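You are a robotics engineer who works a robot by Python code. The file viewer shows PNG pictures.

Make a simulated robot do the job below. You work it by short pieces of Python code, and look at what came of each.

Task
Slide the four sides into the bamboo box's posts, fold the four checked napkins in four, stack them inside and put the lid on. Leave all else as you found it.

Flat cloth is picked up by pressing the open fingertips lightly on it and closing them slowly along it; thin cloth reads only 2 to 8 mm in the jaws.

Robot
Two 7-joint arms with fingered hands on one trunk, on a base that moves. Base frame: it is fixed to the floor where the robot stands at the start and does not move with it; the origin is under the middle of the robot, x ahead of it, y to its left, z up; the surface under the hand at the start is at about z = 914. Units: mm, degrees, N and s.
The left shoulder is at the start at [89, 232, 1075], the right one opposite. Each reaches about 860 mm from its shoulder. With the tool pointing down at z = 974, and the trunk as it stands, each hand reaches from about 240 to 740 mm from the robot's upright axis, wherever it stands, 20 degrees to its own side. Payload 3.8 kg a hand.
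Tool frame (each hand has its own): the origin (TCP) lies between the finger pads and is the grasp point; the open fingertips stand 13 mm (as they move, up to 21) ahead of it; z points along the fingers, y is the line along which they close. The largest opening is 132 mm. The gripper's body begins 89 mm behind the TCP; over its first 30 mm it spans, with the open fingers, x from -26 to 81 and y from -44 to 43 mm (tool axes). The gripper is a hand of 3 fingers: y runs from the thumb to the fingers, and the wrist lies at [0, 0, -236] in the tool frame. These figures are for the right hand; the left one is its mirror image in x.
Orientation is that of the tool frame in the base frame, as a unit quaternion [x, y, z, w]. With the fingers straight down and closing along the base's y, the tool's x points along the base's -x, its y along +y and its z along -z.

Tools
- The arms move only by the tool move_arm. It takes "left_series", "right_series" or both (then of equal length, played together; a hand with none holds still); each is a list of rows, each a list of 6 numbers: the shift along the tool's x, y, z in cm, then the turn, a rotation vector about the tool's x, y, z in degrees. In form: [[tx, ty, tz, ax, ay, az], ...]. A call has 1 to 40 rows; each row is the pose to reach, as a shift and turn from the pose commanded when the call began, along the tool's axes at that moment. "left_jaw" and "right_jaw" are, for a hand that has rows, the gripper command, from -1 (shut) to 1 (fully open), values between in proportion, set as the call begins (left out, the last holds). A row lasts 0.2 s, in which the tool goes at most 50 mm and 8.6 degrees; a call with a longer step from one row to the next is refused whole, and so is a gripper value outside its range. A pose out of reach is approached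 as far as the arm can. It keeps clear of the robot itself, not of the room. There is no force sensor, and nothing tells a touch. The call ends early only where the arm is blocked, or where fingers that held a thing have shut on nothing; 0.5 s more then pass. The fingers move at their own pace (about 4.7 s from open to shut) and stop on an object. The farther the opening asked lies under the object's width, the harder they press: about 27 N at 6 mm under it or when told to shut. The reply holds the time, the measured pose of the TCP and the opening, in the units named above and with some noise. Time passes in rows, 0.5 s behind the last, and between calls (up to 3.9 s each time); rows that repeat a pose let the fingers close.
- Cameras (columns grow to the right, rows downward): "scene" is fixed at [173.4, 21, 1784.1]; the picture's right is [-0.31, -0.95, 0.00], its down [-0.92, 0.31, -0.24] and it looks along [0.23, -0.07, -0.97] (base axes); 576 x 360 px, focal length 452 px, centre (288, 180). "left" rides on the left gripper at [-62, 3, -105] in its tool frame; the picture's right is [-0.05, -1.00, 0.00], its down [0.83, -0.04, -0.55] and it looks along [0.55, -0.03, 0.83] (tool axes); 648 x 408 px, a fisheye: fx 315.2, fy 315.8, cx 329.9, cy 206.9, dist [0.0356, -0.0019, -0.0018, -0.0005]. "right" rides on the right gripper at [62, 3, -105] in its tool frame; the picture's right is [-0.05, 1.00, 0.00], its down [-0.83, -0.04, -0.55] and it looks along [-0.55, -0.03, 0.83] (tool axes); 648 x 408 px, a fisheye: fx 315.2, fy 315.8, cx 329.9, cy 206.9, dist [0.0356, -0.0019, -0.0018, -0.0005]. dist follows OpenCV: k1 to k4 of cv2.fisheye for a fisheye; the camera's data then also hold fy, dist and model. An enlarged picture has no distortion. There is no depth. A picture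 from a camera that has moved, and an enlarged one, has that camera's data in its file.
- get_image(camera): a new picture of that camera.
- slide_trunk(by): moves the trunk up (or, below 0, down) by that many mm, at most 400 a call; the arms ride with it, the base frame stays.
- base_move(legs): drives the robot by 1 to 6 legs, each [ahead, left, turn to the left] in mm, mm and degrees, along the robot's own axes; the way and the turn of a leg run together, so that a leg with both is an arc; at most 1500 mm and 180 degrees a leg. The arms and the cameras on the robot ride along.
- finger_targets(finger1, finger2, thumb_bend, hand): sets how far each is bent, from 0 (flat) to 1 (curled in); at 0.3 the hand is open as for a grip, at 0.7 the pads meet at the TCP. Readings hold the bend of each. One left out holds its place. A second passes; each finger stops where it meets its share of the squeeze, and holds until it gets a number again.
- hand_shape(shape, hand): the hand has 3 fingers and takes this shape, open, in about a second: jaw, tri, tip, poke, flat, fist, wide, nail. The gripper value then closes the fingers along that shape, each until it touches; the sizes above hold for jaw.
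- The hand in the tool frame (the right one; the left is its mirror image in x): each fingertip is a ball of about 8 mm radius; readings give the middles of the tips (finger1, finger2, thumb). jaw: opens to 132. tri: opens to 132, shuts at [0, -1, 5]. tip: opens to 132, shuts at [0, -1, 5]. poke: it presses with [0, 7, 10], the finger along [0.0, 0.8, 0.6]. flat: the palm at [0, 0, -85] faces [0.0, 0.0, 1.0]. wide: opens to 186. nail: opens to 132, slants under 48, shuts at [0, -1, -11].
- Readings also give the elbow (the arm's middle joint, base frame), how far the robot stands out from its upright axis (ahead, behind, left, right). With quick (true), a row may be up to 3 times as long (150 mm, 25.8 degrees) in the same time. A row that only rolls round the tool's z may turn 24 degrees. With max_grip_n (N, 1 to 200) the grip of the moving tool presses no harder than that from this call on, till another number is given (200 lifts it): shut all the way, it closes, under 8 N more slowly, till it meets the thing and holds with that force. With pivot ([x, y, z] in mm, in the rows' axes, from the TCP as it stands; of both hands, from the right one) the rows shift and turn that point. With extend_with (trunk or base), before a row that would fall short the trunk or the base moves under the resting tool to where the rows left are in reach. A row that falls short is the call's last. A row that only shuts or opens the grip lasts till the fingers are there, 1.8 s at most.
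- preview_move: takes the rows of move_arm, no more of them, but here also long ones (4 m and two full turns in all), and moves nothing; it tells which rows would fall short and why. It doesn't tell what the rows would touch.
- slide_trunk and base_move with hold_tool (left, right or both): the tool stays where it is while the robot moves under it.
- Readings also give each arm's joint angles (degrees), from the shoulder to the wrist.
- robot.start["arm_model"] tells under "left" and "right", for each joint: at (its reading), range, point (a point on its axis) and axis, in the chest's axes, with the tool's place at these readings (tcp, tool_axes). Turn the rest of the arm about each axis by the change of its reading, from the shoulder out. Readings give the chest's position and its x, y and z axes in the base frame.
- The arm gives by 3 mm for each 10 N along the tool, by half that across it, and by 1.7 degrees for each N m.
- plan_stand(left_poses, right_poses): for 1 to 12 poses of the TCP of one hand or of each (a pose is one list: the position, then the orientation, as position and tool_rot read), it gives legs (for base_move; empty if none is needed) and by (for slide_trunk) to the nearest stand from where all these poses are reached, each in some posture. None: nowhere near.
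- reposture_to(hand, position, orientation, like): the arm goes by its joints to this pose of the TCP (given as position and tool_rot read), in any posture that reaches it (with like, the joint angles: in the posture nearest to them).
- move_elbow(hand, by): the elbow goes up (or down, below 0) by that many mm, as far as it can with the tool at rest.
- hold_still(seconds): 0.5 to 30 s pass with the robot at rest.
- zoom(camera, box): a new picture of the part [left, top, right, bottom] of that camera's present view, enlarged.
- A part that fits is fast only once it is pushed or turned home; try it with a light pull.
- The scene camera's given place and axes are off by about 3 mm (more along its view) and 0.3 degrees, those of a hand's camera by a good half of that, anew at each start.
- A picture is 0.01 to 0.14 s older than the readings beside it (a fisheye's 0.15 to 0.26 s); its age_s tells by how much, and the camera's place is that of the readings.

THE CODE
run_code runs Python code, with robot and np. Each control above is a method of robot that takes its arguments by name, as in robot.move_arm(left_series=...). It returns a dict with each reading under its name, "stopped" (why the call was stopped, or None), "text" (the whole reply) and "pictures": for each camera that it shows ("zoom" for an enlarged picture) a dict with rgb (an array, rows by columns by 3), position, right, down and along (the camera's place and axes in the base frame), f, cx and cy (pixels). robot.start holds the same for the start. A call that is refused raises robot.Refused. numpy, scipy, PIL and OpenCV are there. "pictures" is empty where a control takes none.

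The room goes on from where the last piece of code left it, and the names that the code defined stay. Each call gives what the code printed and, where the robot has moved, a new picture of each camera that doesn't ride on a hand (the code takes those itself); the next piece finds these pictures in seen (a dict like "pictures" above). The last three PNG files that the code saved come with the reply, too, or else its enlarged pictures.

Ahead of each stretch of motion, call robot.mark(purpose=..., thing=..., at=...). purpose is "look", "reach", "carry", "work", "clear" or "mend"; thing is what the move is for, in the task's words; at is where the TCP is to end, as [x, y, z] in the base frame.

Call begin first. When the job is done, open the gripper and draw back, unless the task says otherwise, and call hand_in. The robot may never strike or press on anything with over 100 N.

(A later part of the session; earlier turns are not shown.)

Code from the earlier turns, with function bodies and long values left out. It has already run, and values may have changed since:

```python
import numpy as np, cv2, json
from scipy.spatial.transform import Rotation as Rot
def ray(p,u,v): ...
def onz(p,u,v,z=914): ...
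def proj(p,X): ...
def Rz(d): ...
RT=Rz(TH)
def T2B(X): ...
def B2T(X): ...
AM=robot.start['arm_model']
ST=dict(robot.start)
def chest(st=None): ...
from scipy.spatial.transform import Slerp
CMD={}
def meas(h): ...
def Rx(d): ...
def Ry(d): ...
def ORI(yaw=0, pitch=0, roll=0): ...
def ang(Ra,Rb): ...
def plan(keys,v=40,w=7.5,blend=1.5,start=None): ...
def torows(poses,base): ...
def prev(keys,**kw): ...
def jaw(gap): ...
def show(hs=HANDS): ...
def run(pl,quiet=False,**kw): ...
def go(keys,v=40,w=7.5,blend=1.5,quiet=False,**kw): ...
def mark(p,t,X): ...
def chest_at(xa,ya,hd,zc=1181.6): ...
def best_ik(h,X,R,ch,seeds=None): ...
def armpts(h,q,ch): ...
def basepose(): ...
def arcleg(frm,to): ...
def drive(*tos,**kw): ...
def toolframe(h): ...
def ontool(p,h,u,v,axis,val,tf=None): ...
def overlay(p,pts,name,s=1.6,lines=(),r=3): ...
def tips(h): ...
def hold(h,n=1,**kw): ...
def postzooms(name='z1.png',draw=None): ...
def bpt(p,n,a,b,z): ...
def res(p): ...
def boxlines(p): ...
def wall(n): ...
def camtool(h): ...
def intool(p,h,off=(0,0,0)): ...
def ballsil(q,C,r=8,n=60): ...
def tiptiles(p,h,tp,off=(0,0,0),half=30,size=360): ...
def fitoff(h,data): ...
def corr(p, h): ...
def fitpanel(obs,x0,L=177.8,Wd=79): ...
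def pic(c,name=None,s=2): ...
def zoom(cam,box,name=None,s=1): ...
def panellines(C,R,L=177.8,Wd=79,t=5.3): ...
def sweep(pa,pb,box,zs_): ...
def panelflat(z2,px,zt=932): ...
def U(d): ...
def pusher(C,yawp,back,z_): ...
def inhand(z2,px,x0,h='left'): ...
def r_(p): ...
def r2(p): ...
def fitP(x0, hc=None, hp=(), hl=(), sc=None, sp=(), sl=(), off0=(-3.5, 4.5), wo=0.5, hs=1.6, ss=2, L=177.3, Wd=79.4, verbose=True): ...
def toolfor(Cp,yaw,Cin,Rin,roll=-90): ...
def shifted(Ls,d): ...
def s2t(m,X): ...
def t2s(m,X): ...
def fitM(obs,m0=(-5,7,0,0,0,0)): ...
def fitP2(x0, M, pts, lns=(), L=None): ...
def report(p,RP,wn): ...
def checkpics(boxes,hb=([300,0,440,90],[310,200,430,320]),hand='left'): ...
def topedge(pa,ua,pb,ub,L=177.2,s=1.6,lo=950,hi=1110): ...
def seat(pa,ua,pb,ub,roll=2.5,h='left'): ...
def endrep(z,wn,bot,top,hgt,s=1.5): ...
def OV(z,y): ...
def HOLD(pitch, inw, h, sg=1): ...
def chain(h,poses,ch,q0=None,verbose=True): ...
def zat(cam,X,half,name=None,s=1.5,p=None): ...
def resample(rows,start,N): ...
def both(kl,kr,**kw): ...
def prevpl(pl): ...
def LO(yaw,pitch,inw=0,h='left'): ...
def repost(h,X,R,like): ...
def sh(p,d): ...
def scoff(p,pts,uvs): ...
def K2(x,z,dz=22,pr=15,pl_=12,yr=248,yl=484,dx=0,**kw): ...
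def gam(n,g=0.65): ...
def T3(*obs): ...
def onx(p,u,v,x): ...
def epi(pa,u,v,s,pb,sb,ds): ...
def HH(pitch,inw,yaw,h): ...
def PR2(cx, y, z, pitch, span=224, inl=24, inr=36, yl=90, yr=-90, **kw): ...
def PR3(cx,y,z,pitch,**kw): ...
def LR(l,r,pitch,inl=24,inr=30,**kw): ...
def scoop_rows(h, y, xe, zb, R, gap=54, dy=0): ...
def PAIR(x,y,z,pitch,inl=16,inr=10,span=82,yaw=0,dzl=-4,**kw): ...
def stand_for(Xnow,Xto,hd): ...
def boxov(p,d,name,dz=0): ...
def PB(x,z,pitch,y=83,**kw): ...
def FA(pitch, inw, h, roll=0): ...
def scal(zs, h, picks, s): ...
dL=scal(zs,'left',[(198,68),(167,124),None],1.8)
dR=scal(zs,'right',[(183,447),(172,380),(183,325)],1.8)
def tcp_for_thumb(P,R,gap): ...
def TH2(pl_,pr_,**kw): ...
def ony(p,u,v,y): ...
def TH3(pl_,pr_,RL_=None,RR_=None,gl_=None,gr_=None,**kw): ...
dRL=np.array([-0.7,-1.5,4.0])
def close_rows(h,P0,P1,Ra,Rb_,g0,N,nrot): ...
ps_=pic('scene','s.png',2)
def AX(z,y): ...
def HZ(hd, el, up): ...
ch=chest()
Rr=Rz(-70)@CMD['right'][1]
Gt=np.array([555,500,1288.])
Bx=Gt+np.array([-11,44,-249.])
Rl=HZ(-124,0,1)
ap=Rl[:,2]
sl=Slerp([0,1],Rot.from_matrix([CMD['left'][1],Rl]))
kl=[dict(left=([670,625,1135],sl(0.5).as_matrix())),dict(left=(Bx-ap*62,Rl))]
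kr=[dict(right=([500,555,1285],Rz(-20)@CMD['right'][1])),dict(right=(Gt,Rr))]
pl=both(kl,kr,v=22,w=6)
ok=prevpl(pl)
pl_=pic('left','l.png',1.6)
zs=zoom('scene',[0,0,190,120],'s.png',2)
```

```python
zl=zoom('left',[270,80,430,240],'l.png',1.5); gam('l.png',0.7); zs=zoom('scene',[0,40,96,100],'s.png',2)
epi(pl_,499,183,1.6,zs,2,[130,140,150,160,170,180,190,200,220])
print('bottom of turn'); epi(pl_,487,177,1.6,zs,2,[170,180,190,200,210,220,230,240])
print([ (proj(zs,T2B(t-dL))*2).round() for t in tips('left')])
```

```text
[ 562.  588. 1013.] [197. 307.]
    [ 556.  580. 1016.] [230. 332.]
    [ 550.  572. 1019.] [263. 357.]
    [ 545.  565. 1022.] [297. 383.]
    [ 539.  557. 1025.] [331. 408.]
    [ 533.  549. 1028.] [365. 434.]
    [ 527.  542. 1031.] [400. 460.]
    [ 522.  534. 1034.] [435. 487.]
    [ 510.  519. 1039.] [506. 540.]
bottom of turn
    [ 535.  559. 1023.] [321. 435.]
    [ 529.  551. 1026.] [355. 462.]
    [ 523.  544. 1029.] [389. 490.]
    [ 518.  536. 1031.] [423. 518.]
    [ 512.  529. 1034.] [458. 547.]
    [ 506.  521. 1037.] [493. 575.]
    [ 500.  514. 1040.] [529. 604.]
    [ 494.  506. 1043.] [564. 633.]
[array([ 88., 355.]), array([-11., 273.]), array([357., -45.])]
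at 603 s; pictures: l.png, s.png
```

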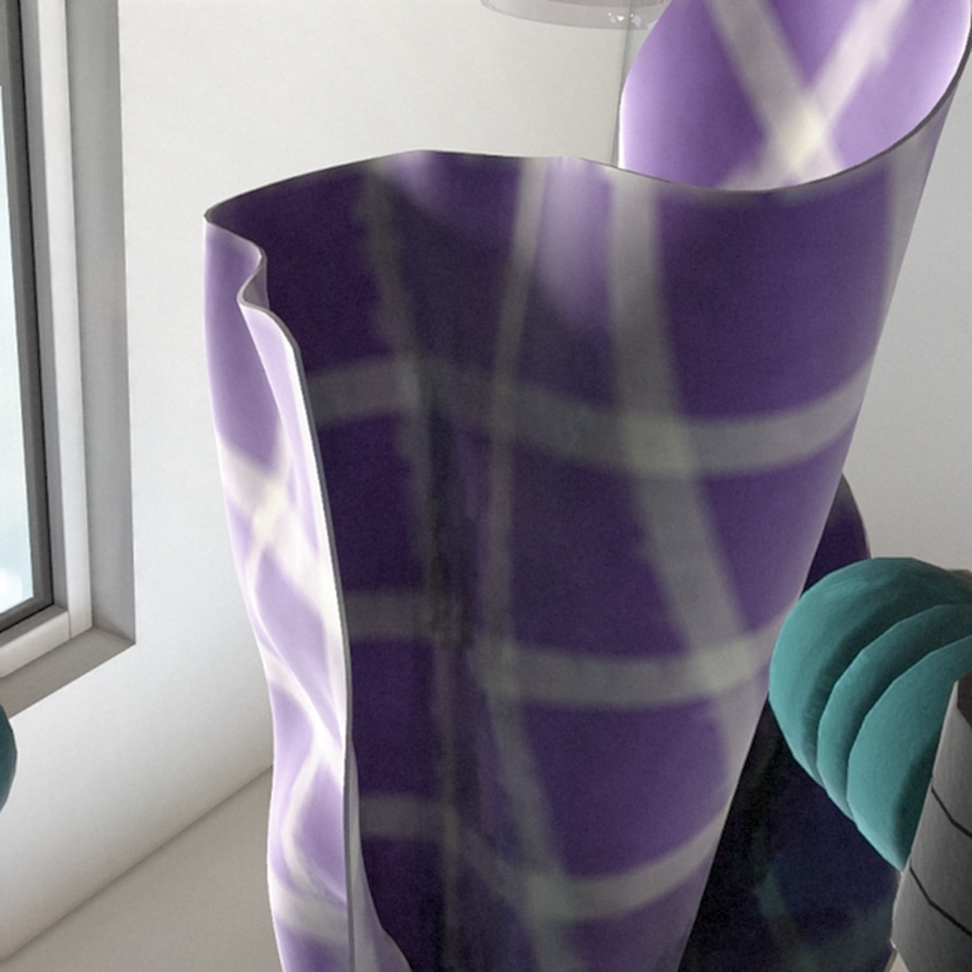

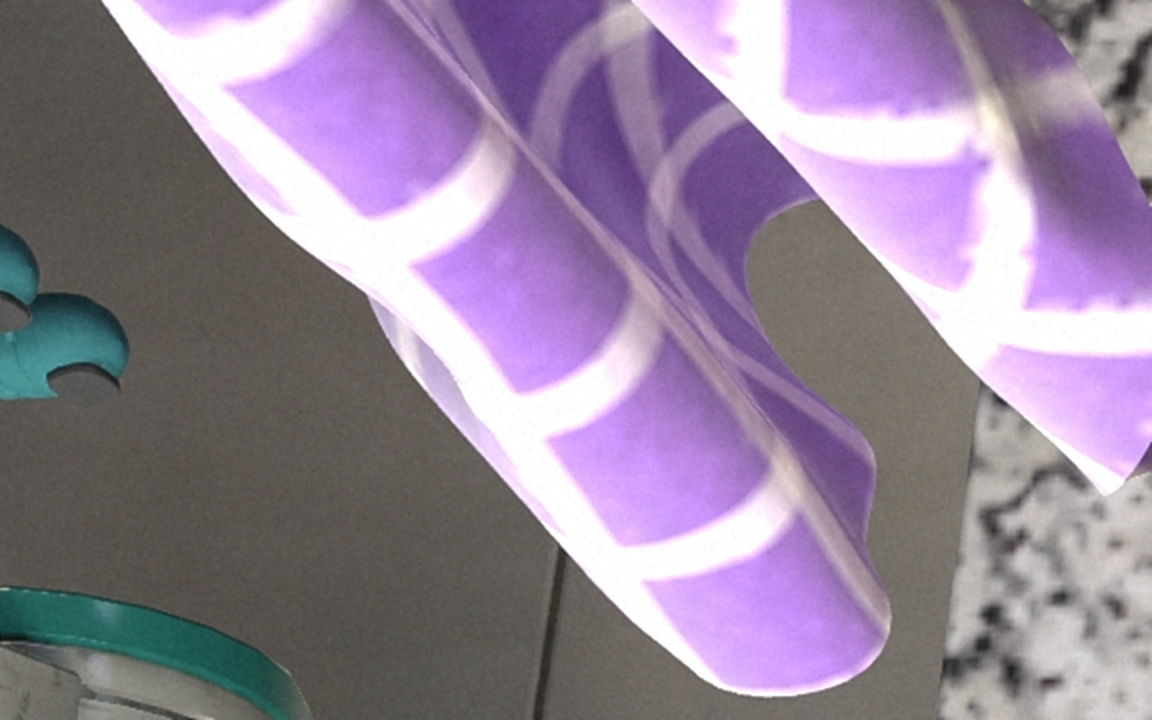

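```python
zs_=sh(zs,dL)
for nm,(u,v) in dict(corner=(297,350),w1=(243,298),w2=(263,255),turn=(205,215),edge=(348,700)).items():
    print(nm); epi(zl,u,v,1.5,zs_,2,[150,165,180,195,210,225,240])
print([ (proj(zs_,T2B(t))*2).round() for t in tips('left')]); print(meas('right')[0])
```

```text
corner
    [ 555.  572. 1027.] [343. 306.]
    [ 547.  561. 1032.] [393. 339.]
    [ 539.  549. 1037.] [443. 372.]
    [ 531.  538. 1042.] [494. 406.]
    [ 522.  526. 1047.] [546. 441.]
    [ 514.  515. 1053.] [598. 476.]
    [ 506.  503. 1058.] [652. 511.]
w1
    [ 550.  574. 1023.] [342. 344.]
    [ 542.  563. 1028.] [391. 381.]
    [ 533.  551. 1033.] [441. 418.]
    [ 525.  540. 1038.] [492. 456.]
    [ 516.  528. 1042.] [543. 495.]
    [ 508.  517. 1047.] [595. 534.]
    [ 499.  506. 1052.] [648. 574.]
w2
    [ 551.  572. 1020.] [366. 350.]
    [ 543.  561. 1024.] [417. 388.]
    [ 534.  549. 1029.] [469. 426.]
    [ 526.  537. 1033.] [522. 464.]
    [ 517.  526. 1038.] [576. 503.]
    [ 509.  514. 1042.] [631. 543.]
    [ 500.  503. 1047.] [686. 583.]
turn
    [ 547.  574. 1017.] [358. 384.]
    [ 538.  563. 1021.] [408. 425.]
    [ 529.  552. 1025.] [459. 466.]
    [ 520.  540. 1030.] [511. 509.]
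    [ 511.  529. 1034.] [564. 551.]
    [ 502.  518. 1038.] [617. 595.]
    [ 493.  506. 1042.] [672. 639.]
edge
    [ 566.  579. 1053.] [211. 152.]
    [ 559.  569. 1060.] [247. 168.]
    [ 552.  558. 1068.] [283. 185.]
    [ 545.  547. 1076.] [321. 202.]
    [ 539.  536. 1084.] [359. 219.]
    [ 532.  525. 1091.] [398. 237.]
    [ 525.  514. 1099.] [439. 256.]
[array([ 88., 355.]), array([-11., 273.]), array([357., -45.])]
[ 553.6  501.3 1287.9]
at 603 s; pictures: none, as the robot has not moved
```

```python
Rl=HZ(-127,0,1); X=np.array([545,554,1050.])
mark('reach','purple napkin',X)
go([dict(left=([566,582,1047],Rl)),dict(left=(X,Rl))],v=14,left_jaw=jaw(36))
```

```text
left T [ 545.6  552.9 1050.8] err [ 0.6 -1.1  0.8] aerr 0.3 gap 36.8 q [ 42  24 -46 117 -13 -43 -39] elb [946. 844. 942.]
at 605 s; pictures: scene
```

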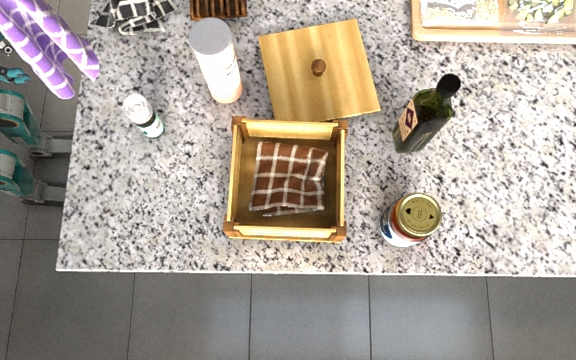

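```python
pl_=pic('left'); zl=zoom('left',[230,90,430,290],'l.png',1.4); gam('l.png',0.7); zs=zoom('scene',[0,30,96,90],'s.png',2)
```

```text
at 605 s; pictures: l.png, s.png
```

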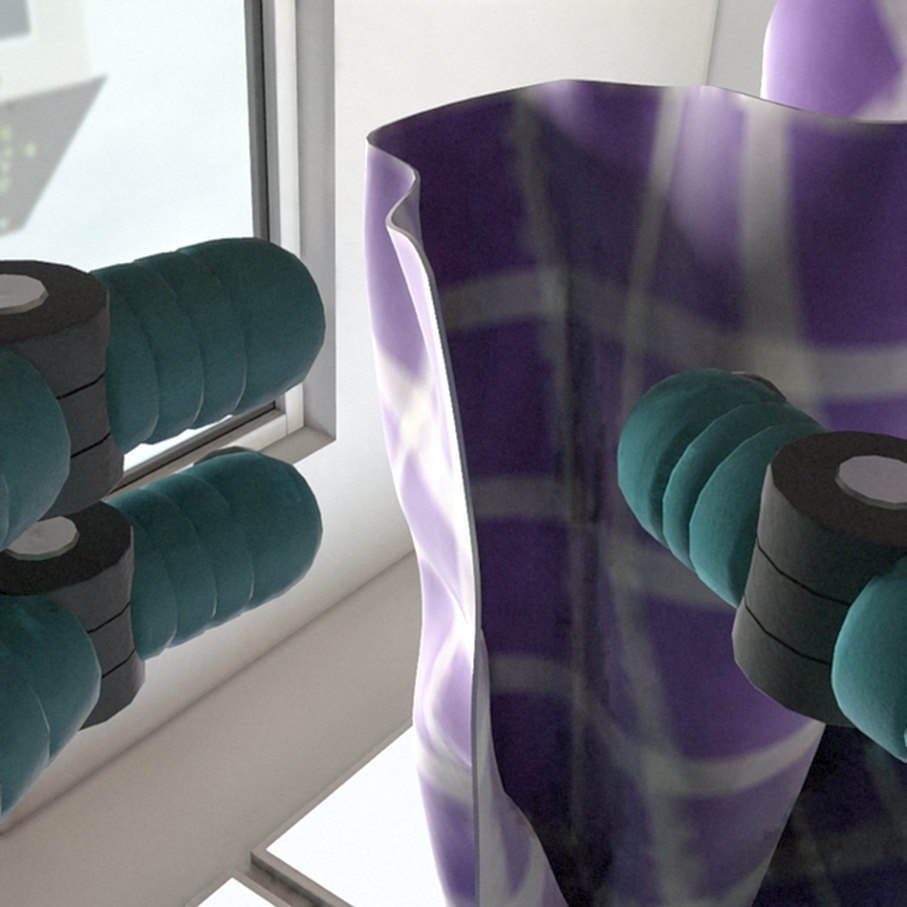

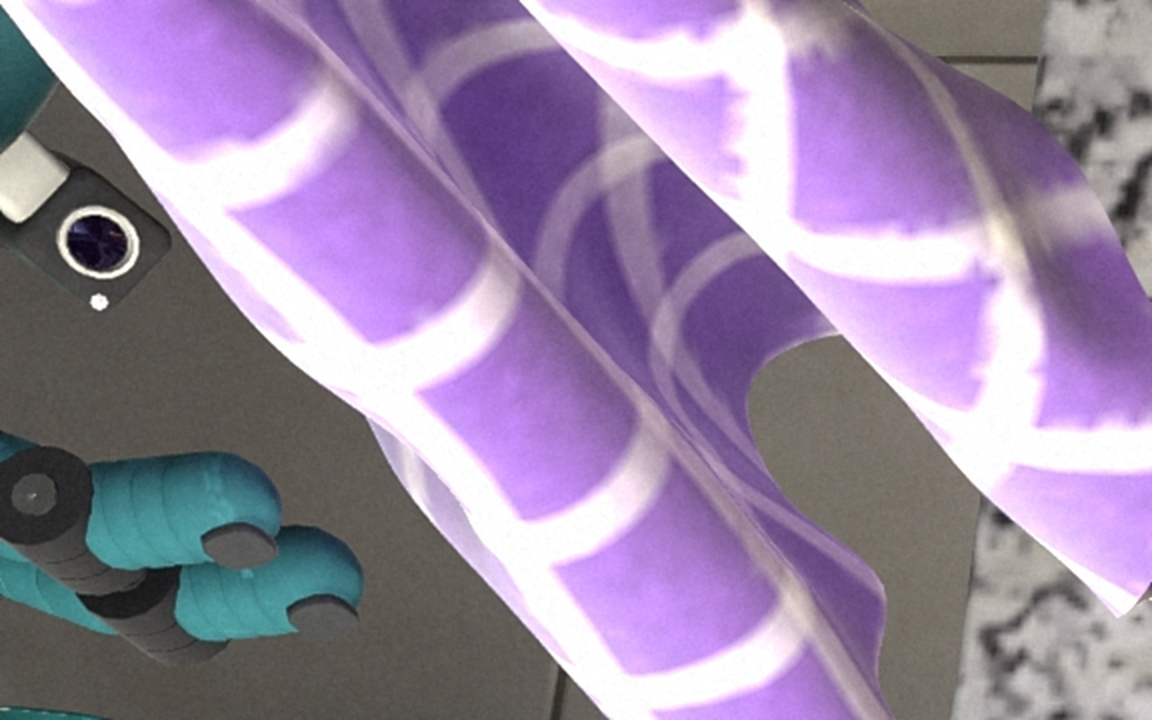

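```python
zs_=sh(zs,dL)
for nm,(u,v) in dict(corner=(432,272),w1=(390,218),w2=(417,178),turn=(368,140),edge=(475,560)).items():
    print(nm); epi(zl,u,v,1.4,zs_,2,[100,110,120,130,140,160,180])
print(tips('left'))
```

```text
corner
    [ 551.  569. 1025.] [371. 454.]
    [ 546.  561. 1029.] [401. 475.]
    [ 540.  554. 1032.] [431. 497.]
    [ 535.  546. 1036.] [461. 519.]
    [ 529.  539. 1040.] [492. 541.]
    [ 518.  524. 1048.] [555. 586.]
    [ 507.  509. 1055.] [619. 632.]
w1
    [ 548.  570. 1021.] [375. 485.]
    [ 542.  562. 1025.] [405. 510.]
    [ 536.  555. 1028.] [435. 534.]
    [ 530.  548. 1032.] [466. 559.]
    [ 525.  540. 1035.] [497. 585.]
    [ 513.  526. 1042.] [560. 636.]
    [ 501.  511. 1049.] [624. 689.]
w2
    [ 549.  568. 1018.] [398. 488.]
    [ 543.  560. 1022.] [430. 513.]
    [ 537.  553. 1025.] [463. 538.]
    [ 532.  545. 1028.] [496. 563.]
    [ 526.  538. 1031.] [529. 589.]
    [ 514.  523. 1038.] [597. 641.]
    [ 503.  507. 1044.] [666. 694.]
turn
    [ 545.  569. 1016.] [392. 515.]
    [ 539.  562. 1019.] [424. 543.]
    [ 533.  555. 1022.] [456. 570.]
    [ 527.  547. 1025.] [488. 599.]
    [ 521.  540. 1028.] [521. 627.]
    [ 509.  525. 1034.] [587. 685.]
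    [ 497.  510. 1040.] [655. 744.]
edge
    [ 561.  574. 1043.] [274. 337.]
    [ 556.  568. 1049.] [294. 346.]
    [ 552.  561. 1055.] [314. 355.]
    [ 547.  554. 1060.] [335. 364.]
    [ 543.  547. 1066.] [355. 374.]
    [ 534.  533. 1077.] [398. 393.]
    [ 524.  520. 1089.] [442. 413.]
[array([ 521.9,  564.5, 1038.3]), array([ 523. ,  563.8, 1062.8]), array([ 565.5,  533.6, 1050.8])]
at 605 s; pictures: none, as the robot has not moved
```

```python
zs2=zoom('scene',[20,58,60,83],'s.png',2); zl2=zoom('left',[290,120,380,260],'l.png',1.5); pr_=pic('right','r.png',1.5)
```

```text
at 605 s; pictures: s.png, l.png, r.png
```

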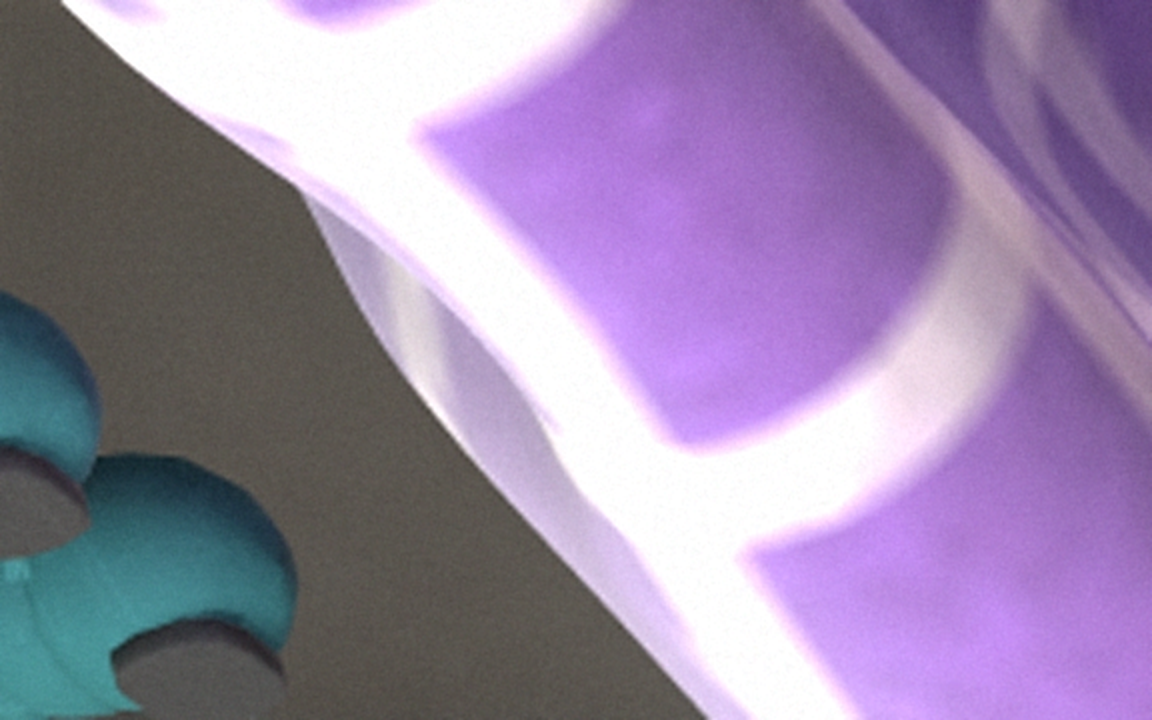

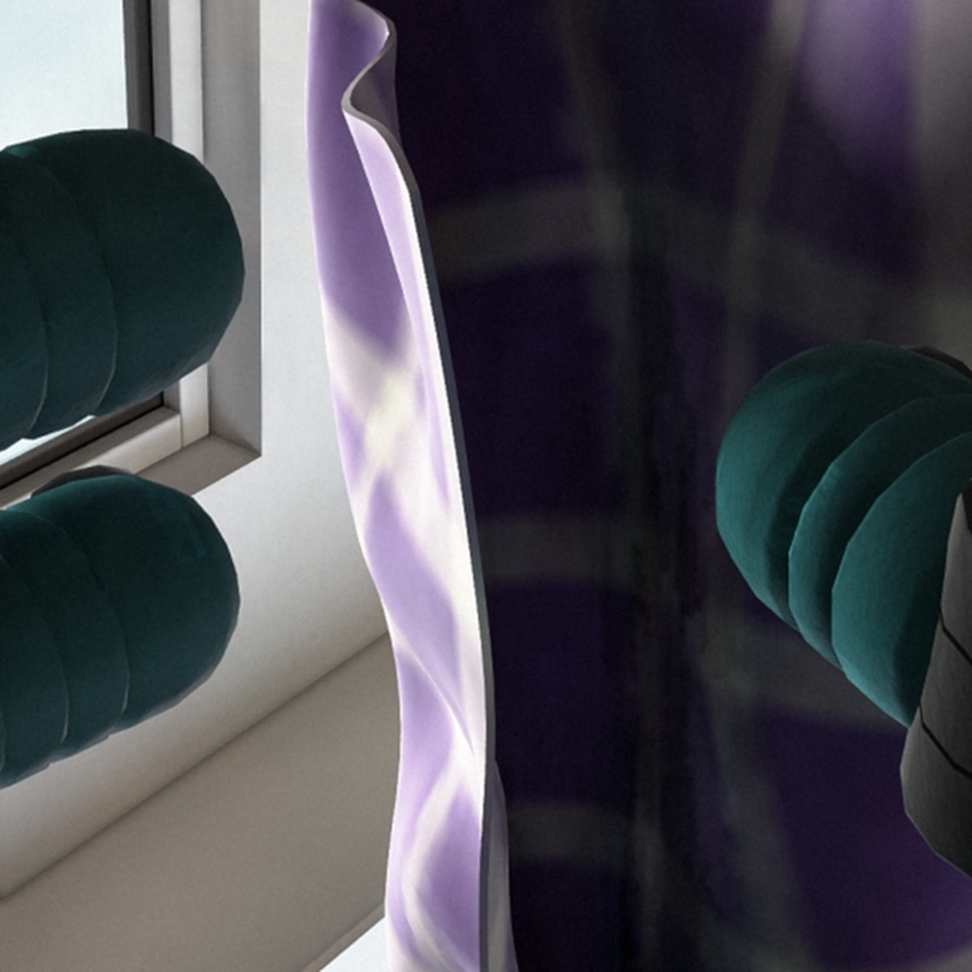

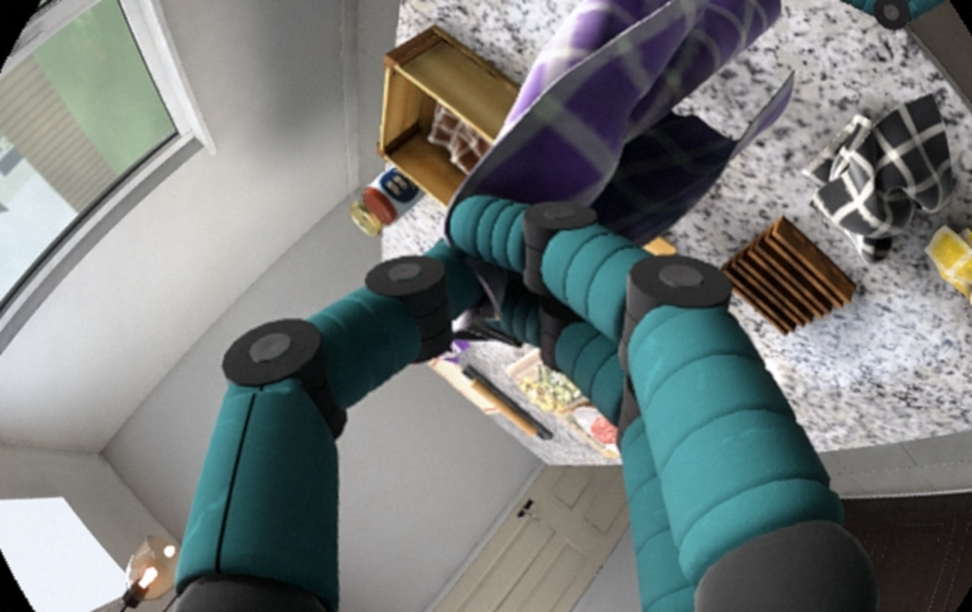

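```python
zr=zoom('right',[400,0,520,70],'r.png',1.3)
pr2=sh(pr_,-dRL)
for (u,v) in [(690,0),(640,32),(600,55)]:
    print(u,v); epi(pr2,u,v,1.5,zl2,1.5,[140,160,180,200,220,240,260,280])
```

```text
690 0
    [ 549.  552. 1209.] [ 411. 1875.]
    [ 547.  544. 1191.] [ 454. 1699.]
    [ 545.  536. 1173.] [ 499. 1518.]
    [ 543.  528. 1154.] [ 546. 1330.]
    [ 541.  520. 1136.] [ 594. 1135.]
    [ 539.  511. 1118.] [644. 934.]
    [ 537.  503. 1100.] [696. 725.]
    [ 535.  495. 1082.] [750. 509.]
640 32
    [ 543.  539. 1217.] [ 444. 1774.]
    [ 540.  529. 1200.] [ 489. 1598.]
    [ 538.  518. 1183.] [ 535. 1420.]
    [ 535.  508. 1166.] [ 581. 1240.]
    [ 532.  498. 1148.] [ 627. 1058.]
    [ 529.  488. 1131.] [674. 874.]
    [ 527.  478. 1114.] [721. 688.]
    [ 524.  468. 1097.] [769. 501.]
600 55
    [ 538.  529. 1224.] [ 457. 1714.]
    [ 535.  518. 1208.] [ 501. 1540.]
    [ 531.  506. 1192.] [ 545. 1366.]
    [ 528.  495. 1176.] [ 588. 1194.]
    [ 524.  483. 1160.] [ 632. 1023.]
    [ 521.  472. 1144.] [675. 853.]
    [ 518.  460. 1128.] [718. 683.]
    [ 514.  449. 1112.] [760. 515.]
at 605 s; pictures: r.png
```

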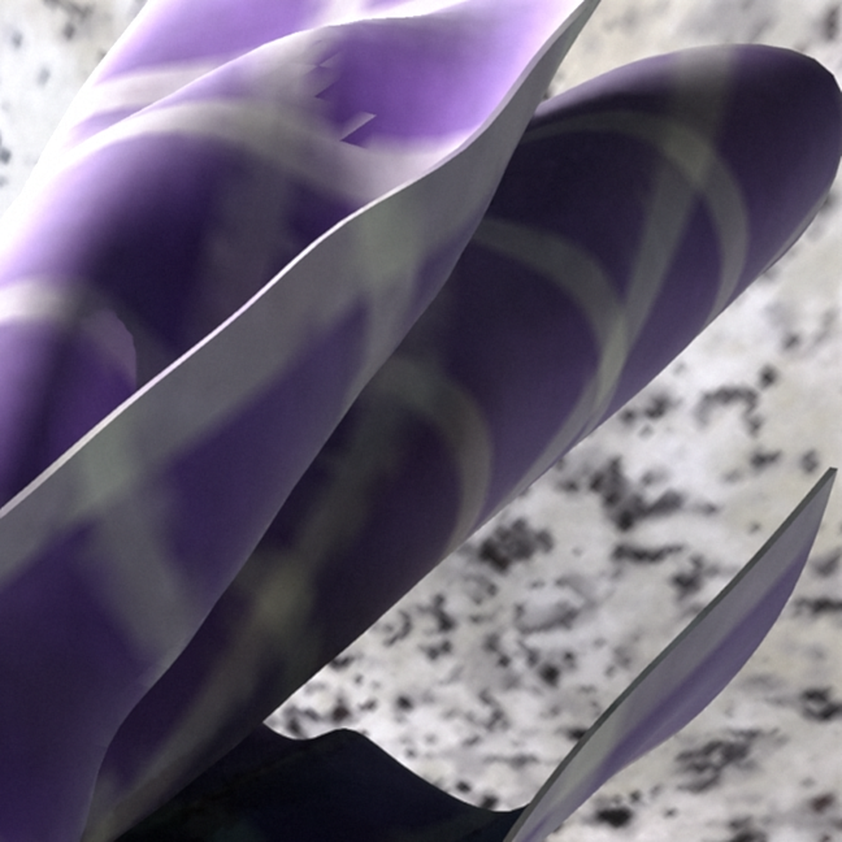

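```python
X=CMD['left'][0]+Rl[:,2]*8+Rl[:,1]*1.5
mark('reach','purple napkin',X)
run(dict(left=[(X,Rl)]*6),left_jaw=-1,max_grip_n=15)
print(ST['left_fingertips'])
```

```text
left T [ 539.   547.4 1050.7] err [ 0.1 -1.1  0.7] aerr 0.3 gap 0.0 q [ 42  23 -46 116 -13 -43 -39] elb [940. 841. 944.]
[[-12.0, 6.4, 6.1], [12.3, 4.7, 5.9], [-0.6, -6.1, 5.1]]
at 607 s; pictures: scene
```

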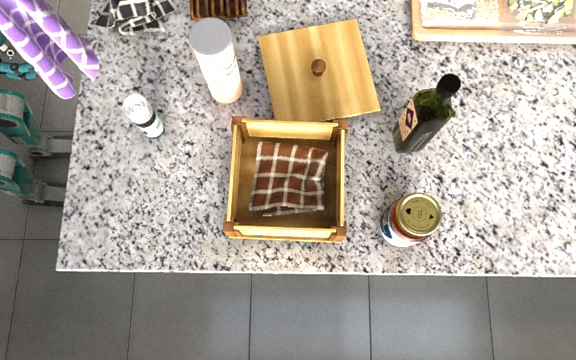

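```python
pl_=pic('left'); zl=zoom('left',[250,90,430,270],'l.png',1.4); gam('l.png',0.7); zs=zoom('scene',[0,30,96,90],'s.png',2)
```

```text
at 607 s; pictures: l.png, s.png
```

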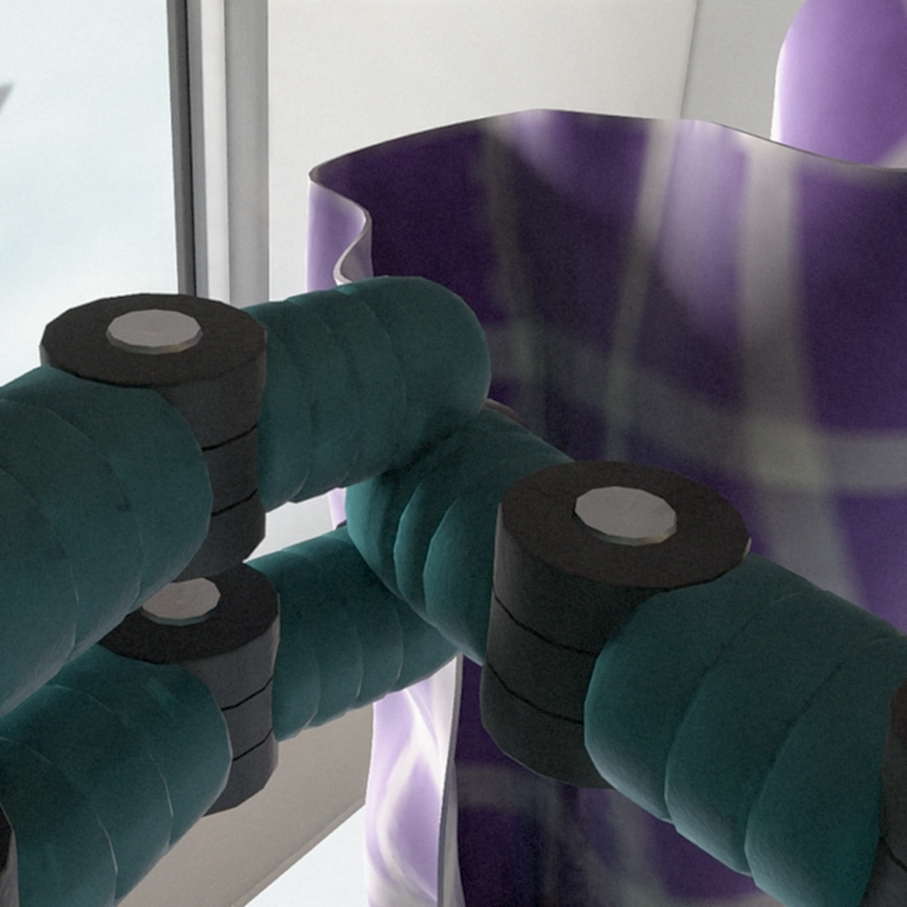

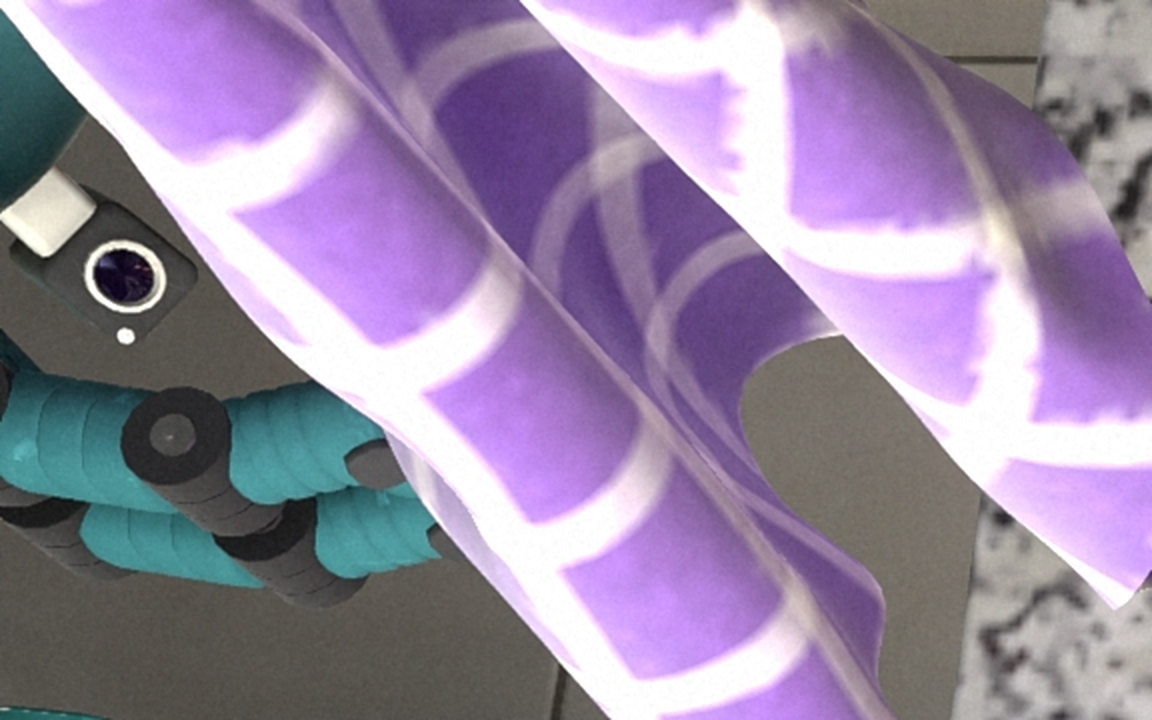

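```python
def lin(P):
    P=np.array(P,float); c=P.mean(0); d=np.linalg.svd(P-c)[2][0]; return c,d
V1=dict(corner=[[555,572,1027],[547,561,1032],[539,549,1037],[531,538,1042],[522,526,1047],[514,515,1053],[506,503,1058]],
 w1=[[550,574,1023],[542,563,1028],[533,551,1033],[525,540,1038],[516,528,1042],[508,517,1047],[499,506,1052]],
 w2=[[551,572,1020],[543,561,1024],[534,549,1029],[526,537,1033],[517,526,1038],[509,514,1042],[500,503,1047]],
 turn=[[547,574,1017],[538,563,1021],[529,552,1025],[520,540,1030],[511,529,1034],[502,518,1038],[493,506,1042]])
V2=dict(corner=[[551,569,1025],[546,561,1029],[540,554,1032],[535,546,1036],[529,539,1040],[518,524,1048],[507,509,1055]],
 w1=[[548,570,1021],[542,562,1025],[536,555,1028],[530,548,1032],[525,540,1035],[513,526,1042],[501,511,1049]],
 w2=[[549,568,1018],[543,560,1022],[537,553,1025],[532,545,1028],[526,538,1031],[514,523,1038],[503,507,1044]],
 turn=[[545,569,1016],[539,562,1019],[533,555,1022],[527,547,1025],[521,540,1028],[509,525,1034],[497,510,1040]])
V3=dict(w1=(337,270),w2=(368,220),turn=(310,176))
def isect(Ls):
    A=sum(np.eye(3)-np.outer(d,d) for c,d in Ls); b=sum((np.eye(3)-np.outer(d,d))@c for c,d in Ls); X=np.linalg.solve(A,b)
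    return X.round(1),[round(float(np.linalg.norm(np.cross(X-c,d))),1) for c,d in Ls]
for k in V1:
    L=[lin(V1[k]),lin(V2[k])]
    if k in V3:
        d=RT.T@ray(zl,V3[k][0]/1.4,V3[k][1]/1.4); L.append((B2T(zl['position']),d/np.linalg.norm(d)))
    print(k,isect(L))
print(tips('left'))
```

```text
corner (array([ 513.6,  516. , 1051.8]), [1.3, 1.3])
w1 (array([ 501.9,  511.3, 1049.1]), [1.4, 0.5, 0.9])
w2 (array([ 487.5,  486.8, 1052.9]), [0.9, 0.2, 0.7])
turn (array([ 475.5,  484.5, 1050.3]), [0.1, 0.5, 0.6])
[array([ 530.3,  546.4, 1038.7]), array([ 531.8,  545.5, 1063. ]), array([ 540.9,  539.7, 1050.1])]
at 607 s; pictures: none, as the robot has not moved
```

```python
X0=CMD['left'][0]; X=np.array([520,521,1067.]); zl3=zl
mark('mend','purple napkin',X)
rows=[(X0+(np.array([0,0,16.])*(i/4))-Rl[:,2]*3*(i/4),Rl) for i in range(1,5)]
X1=rows[-1][0]; rows+=[(X1+(X-X1)*t,Rl) for t in (0.15,0.45,0.8,1)]
run(dict(left=rows),left_jaw=jaw(32))
```

```text
left T [ 519.8  519.8 1067.9] err [-0.2 -1.2  0.9] aerr 0.3 gap 31.6 q [ 48  21 -45 110 -11 -42 -39] elb [920. 816. 961.]
at 609 s; pictures: scene
```

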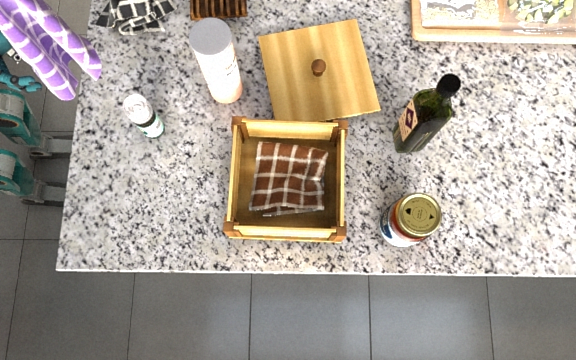

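```python
pl_=pic('left'); zl=zoom('left',[240,70,440,270],'l.png',1.4); gam('l.png',0.7); zs=zoom('scene',[0,40,96,100],'s.png',2)
```

```text
at 611 s; pictures: l.png, s.png
```

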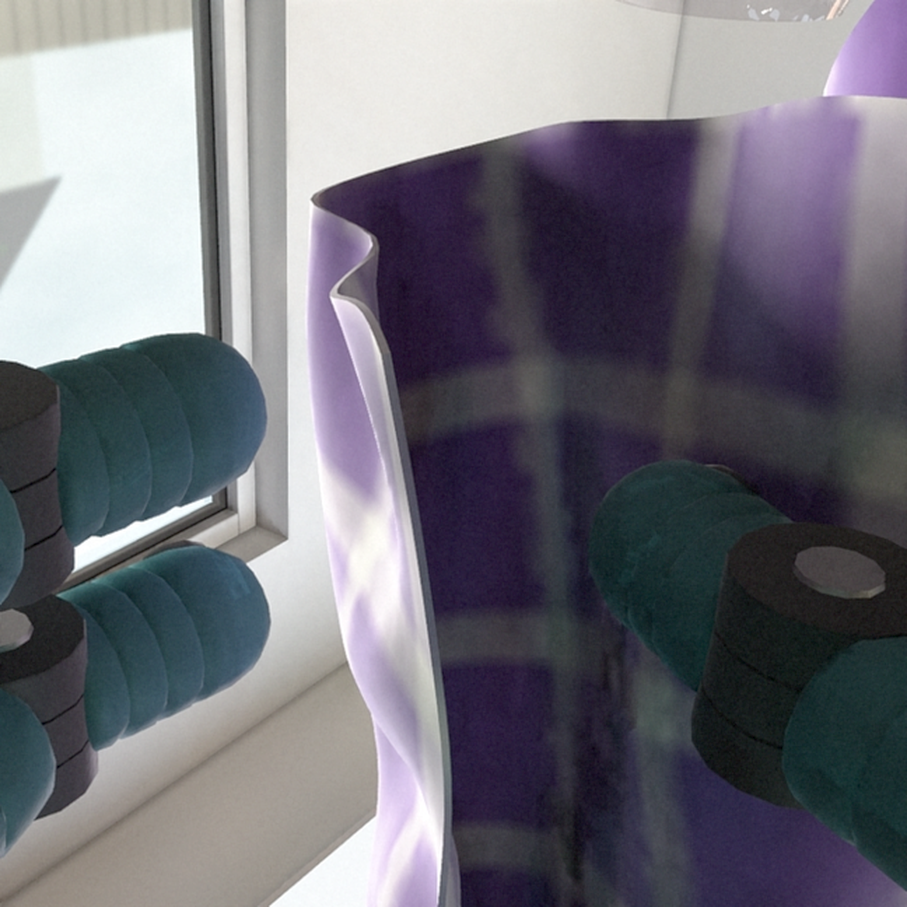

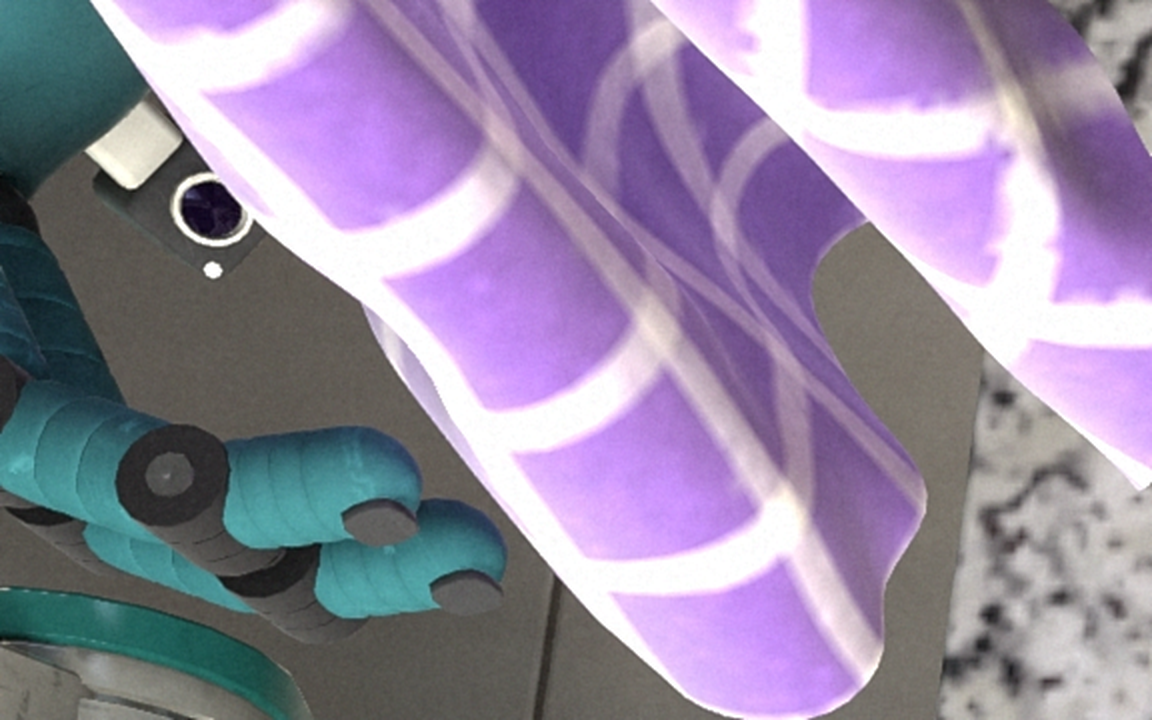

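```python
def rT(p,u,v,s):
    d=RT.T@ray(p,u/s,v/s); return (B2T(p['position']),d/np.linalg.norm(d))
V4=dict(corner=(388,348),w1=(335,293),w2=(377,245),turn=(312,200))
Xl,Rl_=meas('left')
for k in V1:
    L=[lin(V1[k]),lin(V2[k]),rT(zl,*V4[k],1.4)]
    if k in V3: L.append(rT(zl3,*V3[k],1.4))
    X,e=isect(L); print(k,X,e,'tool',(Rl_.T@(X-Xl)).round())
```

```text
corner [ 511.4  513.9 1052.1] [2.2, 0.7, 2.0] tool [-16.   3.  10.]
w1 [ 507.3  518.4 1045.6] [1.7, 0.3, 0.7, 0.7] tool [-22.   9.   9.]
w2 [ 496.9  499.2 1047.5] [1.0, 0.2, 0.6, 0.8] tool [-20.   6.  30.]
turn [ 484.8  495.8 1045.7] [0.4, 0.5, 0.5, 0.6] tool [-22.  14.  40.]
at 611 s; pictures: none, as the robot has not moved
```

```python
X0=CMD['left'][0]; X=X0+Rl[:,2]*19+Rl[:,1]*5.5+np.array([0,0,0.])
mark('reach','purple napkin',X)
run(dict(left=[(X0+(X-X0)*0.65,Rl)]+[(X,Rl)]*6),left_jaw=-1,max_grip_n=15)
print(ST['left_fingertips'])
```

```text
left T [ 504.5  507.8 1067.6] err [ 0.3 -1.3  0.6] aerr 0.2 gap 0.0 q [ 50  18 -46 106 -11 -41 -38] elb [903. 808. 965.]
[[-12.0, 7.1, 5.8], [11.6, 6.2, 7.0], [0.1, -5.3, 5.8]]
at 613 s; pictures: scene
```

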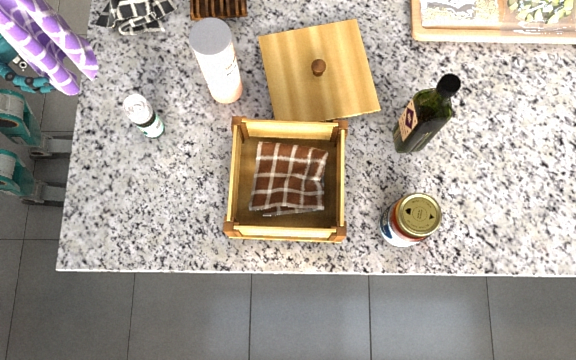

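```python
pl_=pic('left'); zl=zoom('left',[250,90,430,270],'l.png',1.4); gam('l.png',0.7); zs=zoom('scene',[0,45,96,105],'s.png',2)
```

```text
at 613 s; pictures: l.png, s.png
```

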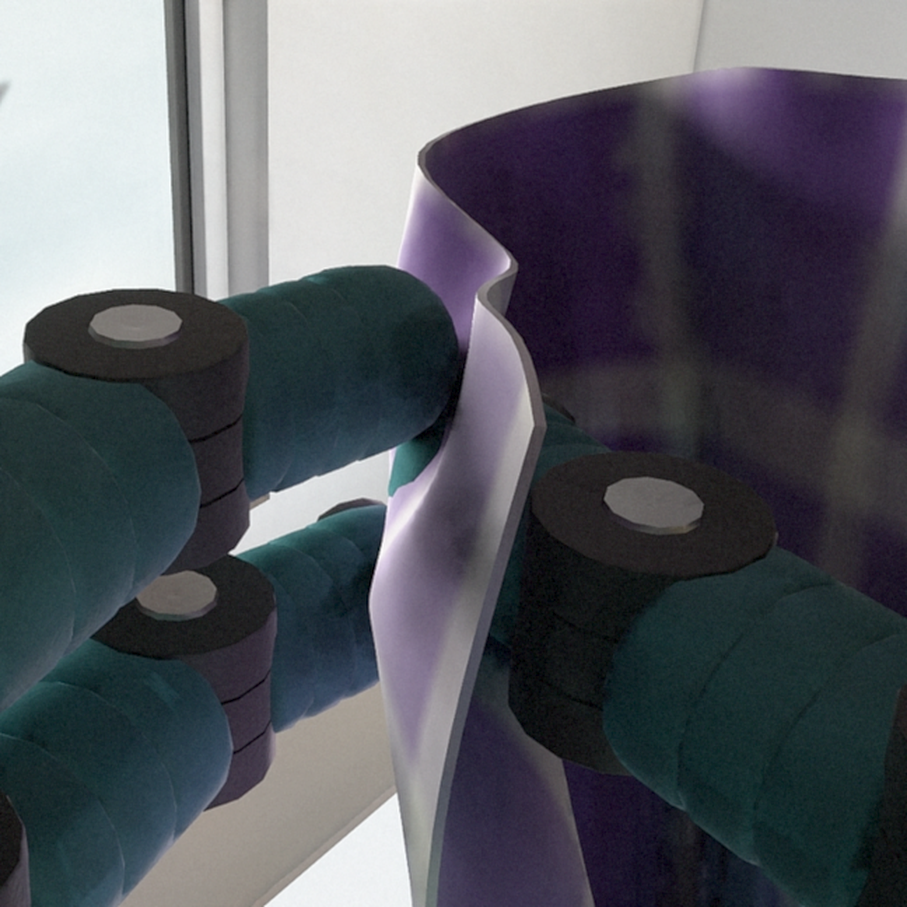

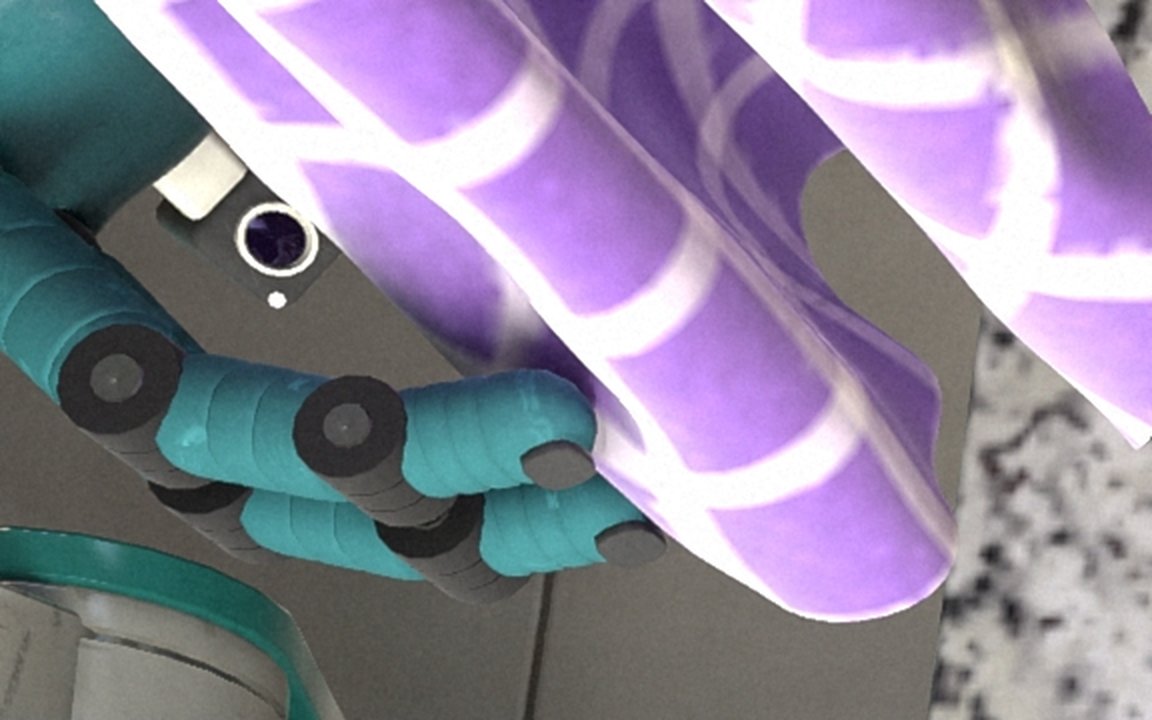

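```python
k=PR3(639,596,1215,34,span=220,inl=24,inr=30)
L0,RL0=CMD['left']; R0_,RR0=CMD['right']; L1,RL1=k['left']; R1,RR1=k['right']
print(ang(RL0,RL1),ang(RR0,RR1))
def pairmove(L1,RL1,R1,RR1,N,dip=12,lift=0):
    L0,RL0=CMD['left']; R0_,RR0=CMD['right']
    d0=L0+dRL-R0_; d1=L1+dRL-R1; m0=(L0+dRL+R0_)/2; m1=(L1+dRL+R1)/2; n0=np.linalg.norm(d0); n1=np.linalg.norm(d1)
    ax=np.cross(d0,d1); a=np.arctan2(np.linalg.norm(ax),d0@d1); ax/=np.linalg.norm(ax)+1e-9
    sL=Slerp([0,1],Rot.from_matrix([RL0,RL1])); sR=Slerp([0,1],Rot.from_matrix([RR0,RR1])); o=dict(left=[],right=[])
    for i in range(1,N+1):
        u=i/N; t=0.5*u+0.5*(3*u*u-2*u**3)
        d=Rot.from_rotvec(ax*a*t).apply(d0/n0)*(n0+(n1-n0)*t-dip*np.sin(np.pi*t)); m=m0+(m1-m0)*t+np.array([0,0,lift*np.sin(np.pi*t)])
        o['left'].append((m+d/2-dRL,sL(t).as_matrix())); o['right'].append((m-d/2,sR(t).as_matrix()))
    return o
pl=pairmove(L1,RL1,R1,RR1,19,dip=10,lift=25)
for i in (3,7,11,15,18): print(pl['left'][i][0].round(),pl['right'][i][0].round(),pl['right'][i][1][:,2].round(2))
ok=prevpl(pl)
if ok:
    mark('carry','purple napkin',L1); run(pl)
```

```text
75.85099487283588 133.30639072508853
[ 554.  523. 1085.] [ 540.  516. 1306.] [-0.3 -0.5 -0.8]
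[ 624.  544. 1121.] [ 523.  539. 1311.] [-0.1 -0.4 -0.9]
[ 690.  565. 1161.] [ 514.  565. 1286.] [ 0.2 -0.4 -0.9]
[ 733.  584. 1196.] [ 520.  587. 1241.] [ 0.4 -0.4 -0.8]
[ 749.  594. 1213.] [ 529.  598. 1215.] [ 0.5 -0.5 -0.7]
19 rows: every row is in reach
Traceback (most recent call last):
  File "code372", line 18, in <module>
    mark('carry','purple napkin',L1); run(pl)
                                      ~~~^^^^
  File "code11", line 58, in run
    r=upd(robot.move_arm(**args)); LOG.append(r['text'])
          ~~~~~~~~~~~~~~^^^^^^^^
Refused: row 9 steps farther than a row can; nothing moved
at 613 s; pictures: scene
```

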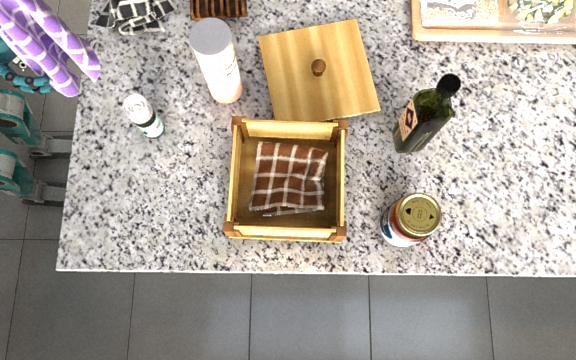

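```python
pl=pairmove(L1,RL1,R1,RR1,22,dip=10,lift=25)
run(pl)
```

```text
left T [ 749.2  593.  1212.9] err [ 0.2 -1.  -0.1] aerr 0.5 gap 0.0 q [ 101   78  -58  117   98  -69 -119] elb [1098.  847. 1303.]
right T [ 528.8  598.5 1213.6] err [-0.2  0.5 -1.4] aerr 0.4 gap 0.0 q [132  79 -98 118 109 -45  58] elb [ 163.  882. 1380.]
at 618 s; pictures: scene
```

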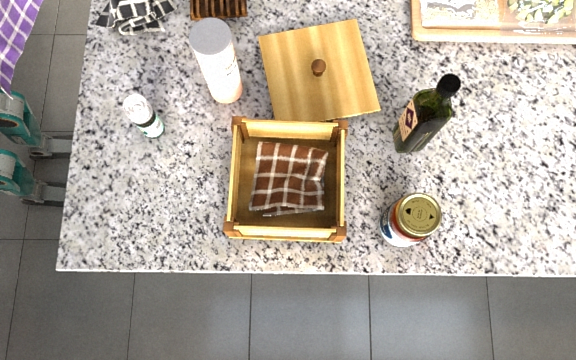

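```python
pl_=pic('left','l.png',1.6); pr_=pic('right','r.png',1.6); gam('l.png',0.7); gam('r.png',0.7); print(ST['left_fingertips'],ST['right_fingertips'])
```

```text
[[-12.1, 4.2, 5.2], [12.4, 3.3, 6.3], [0.2, -5.5, 5.3]] [[11.4, -2.4, 3.8], [-11.8, 2.2, 6.6], [-0.8, -8.4, 4.4]]
at 619 s; pictures: l.png, r.png
```

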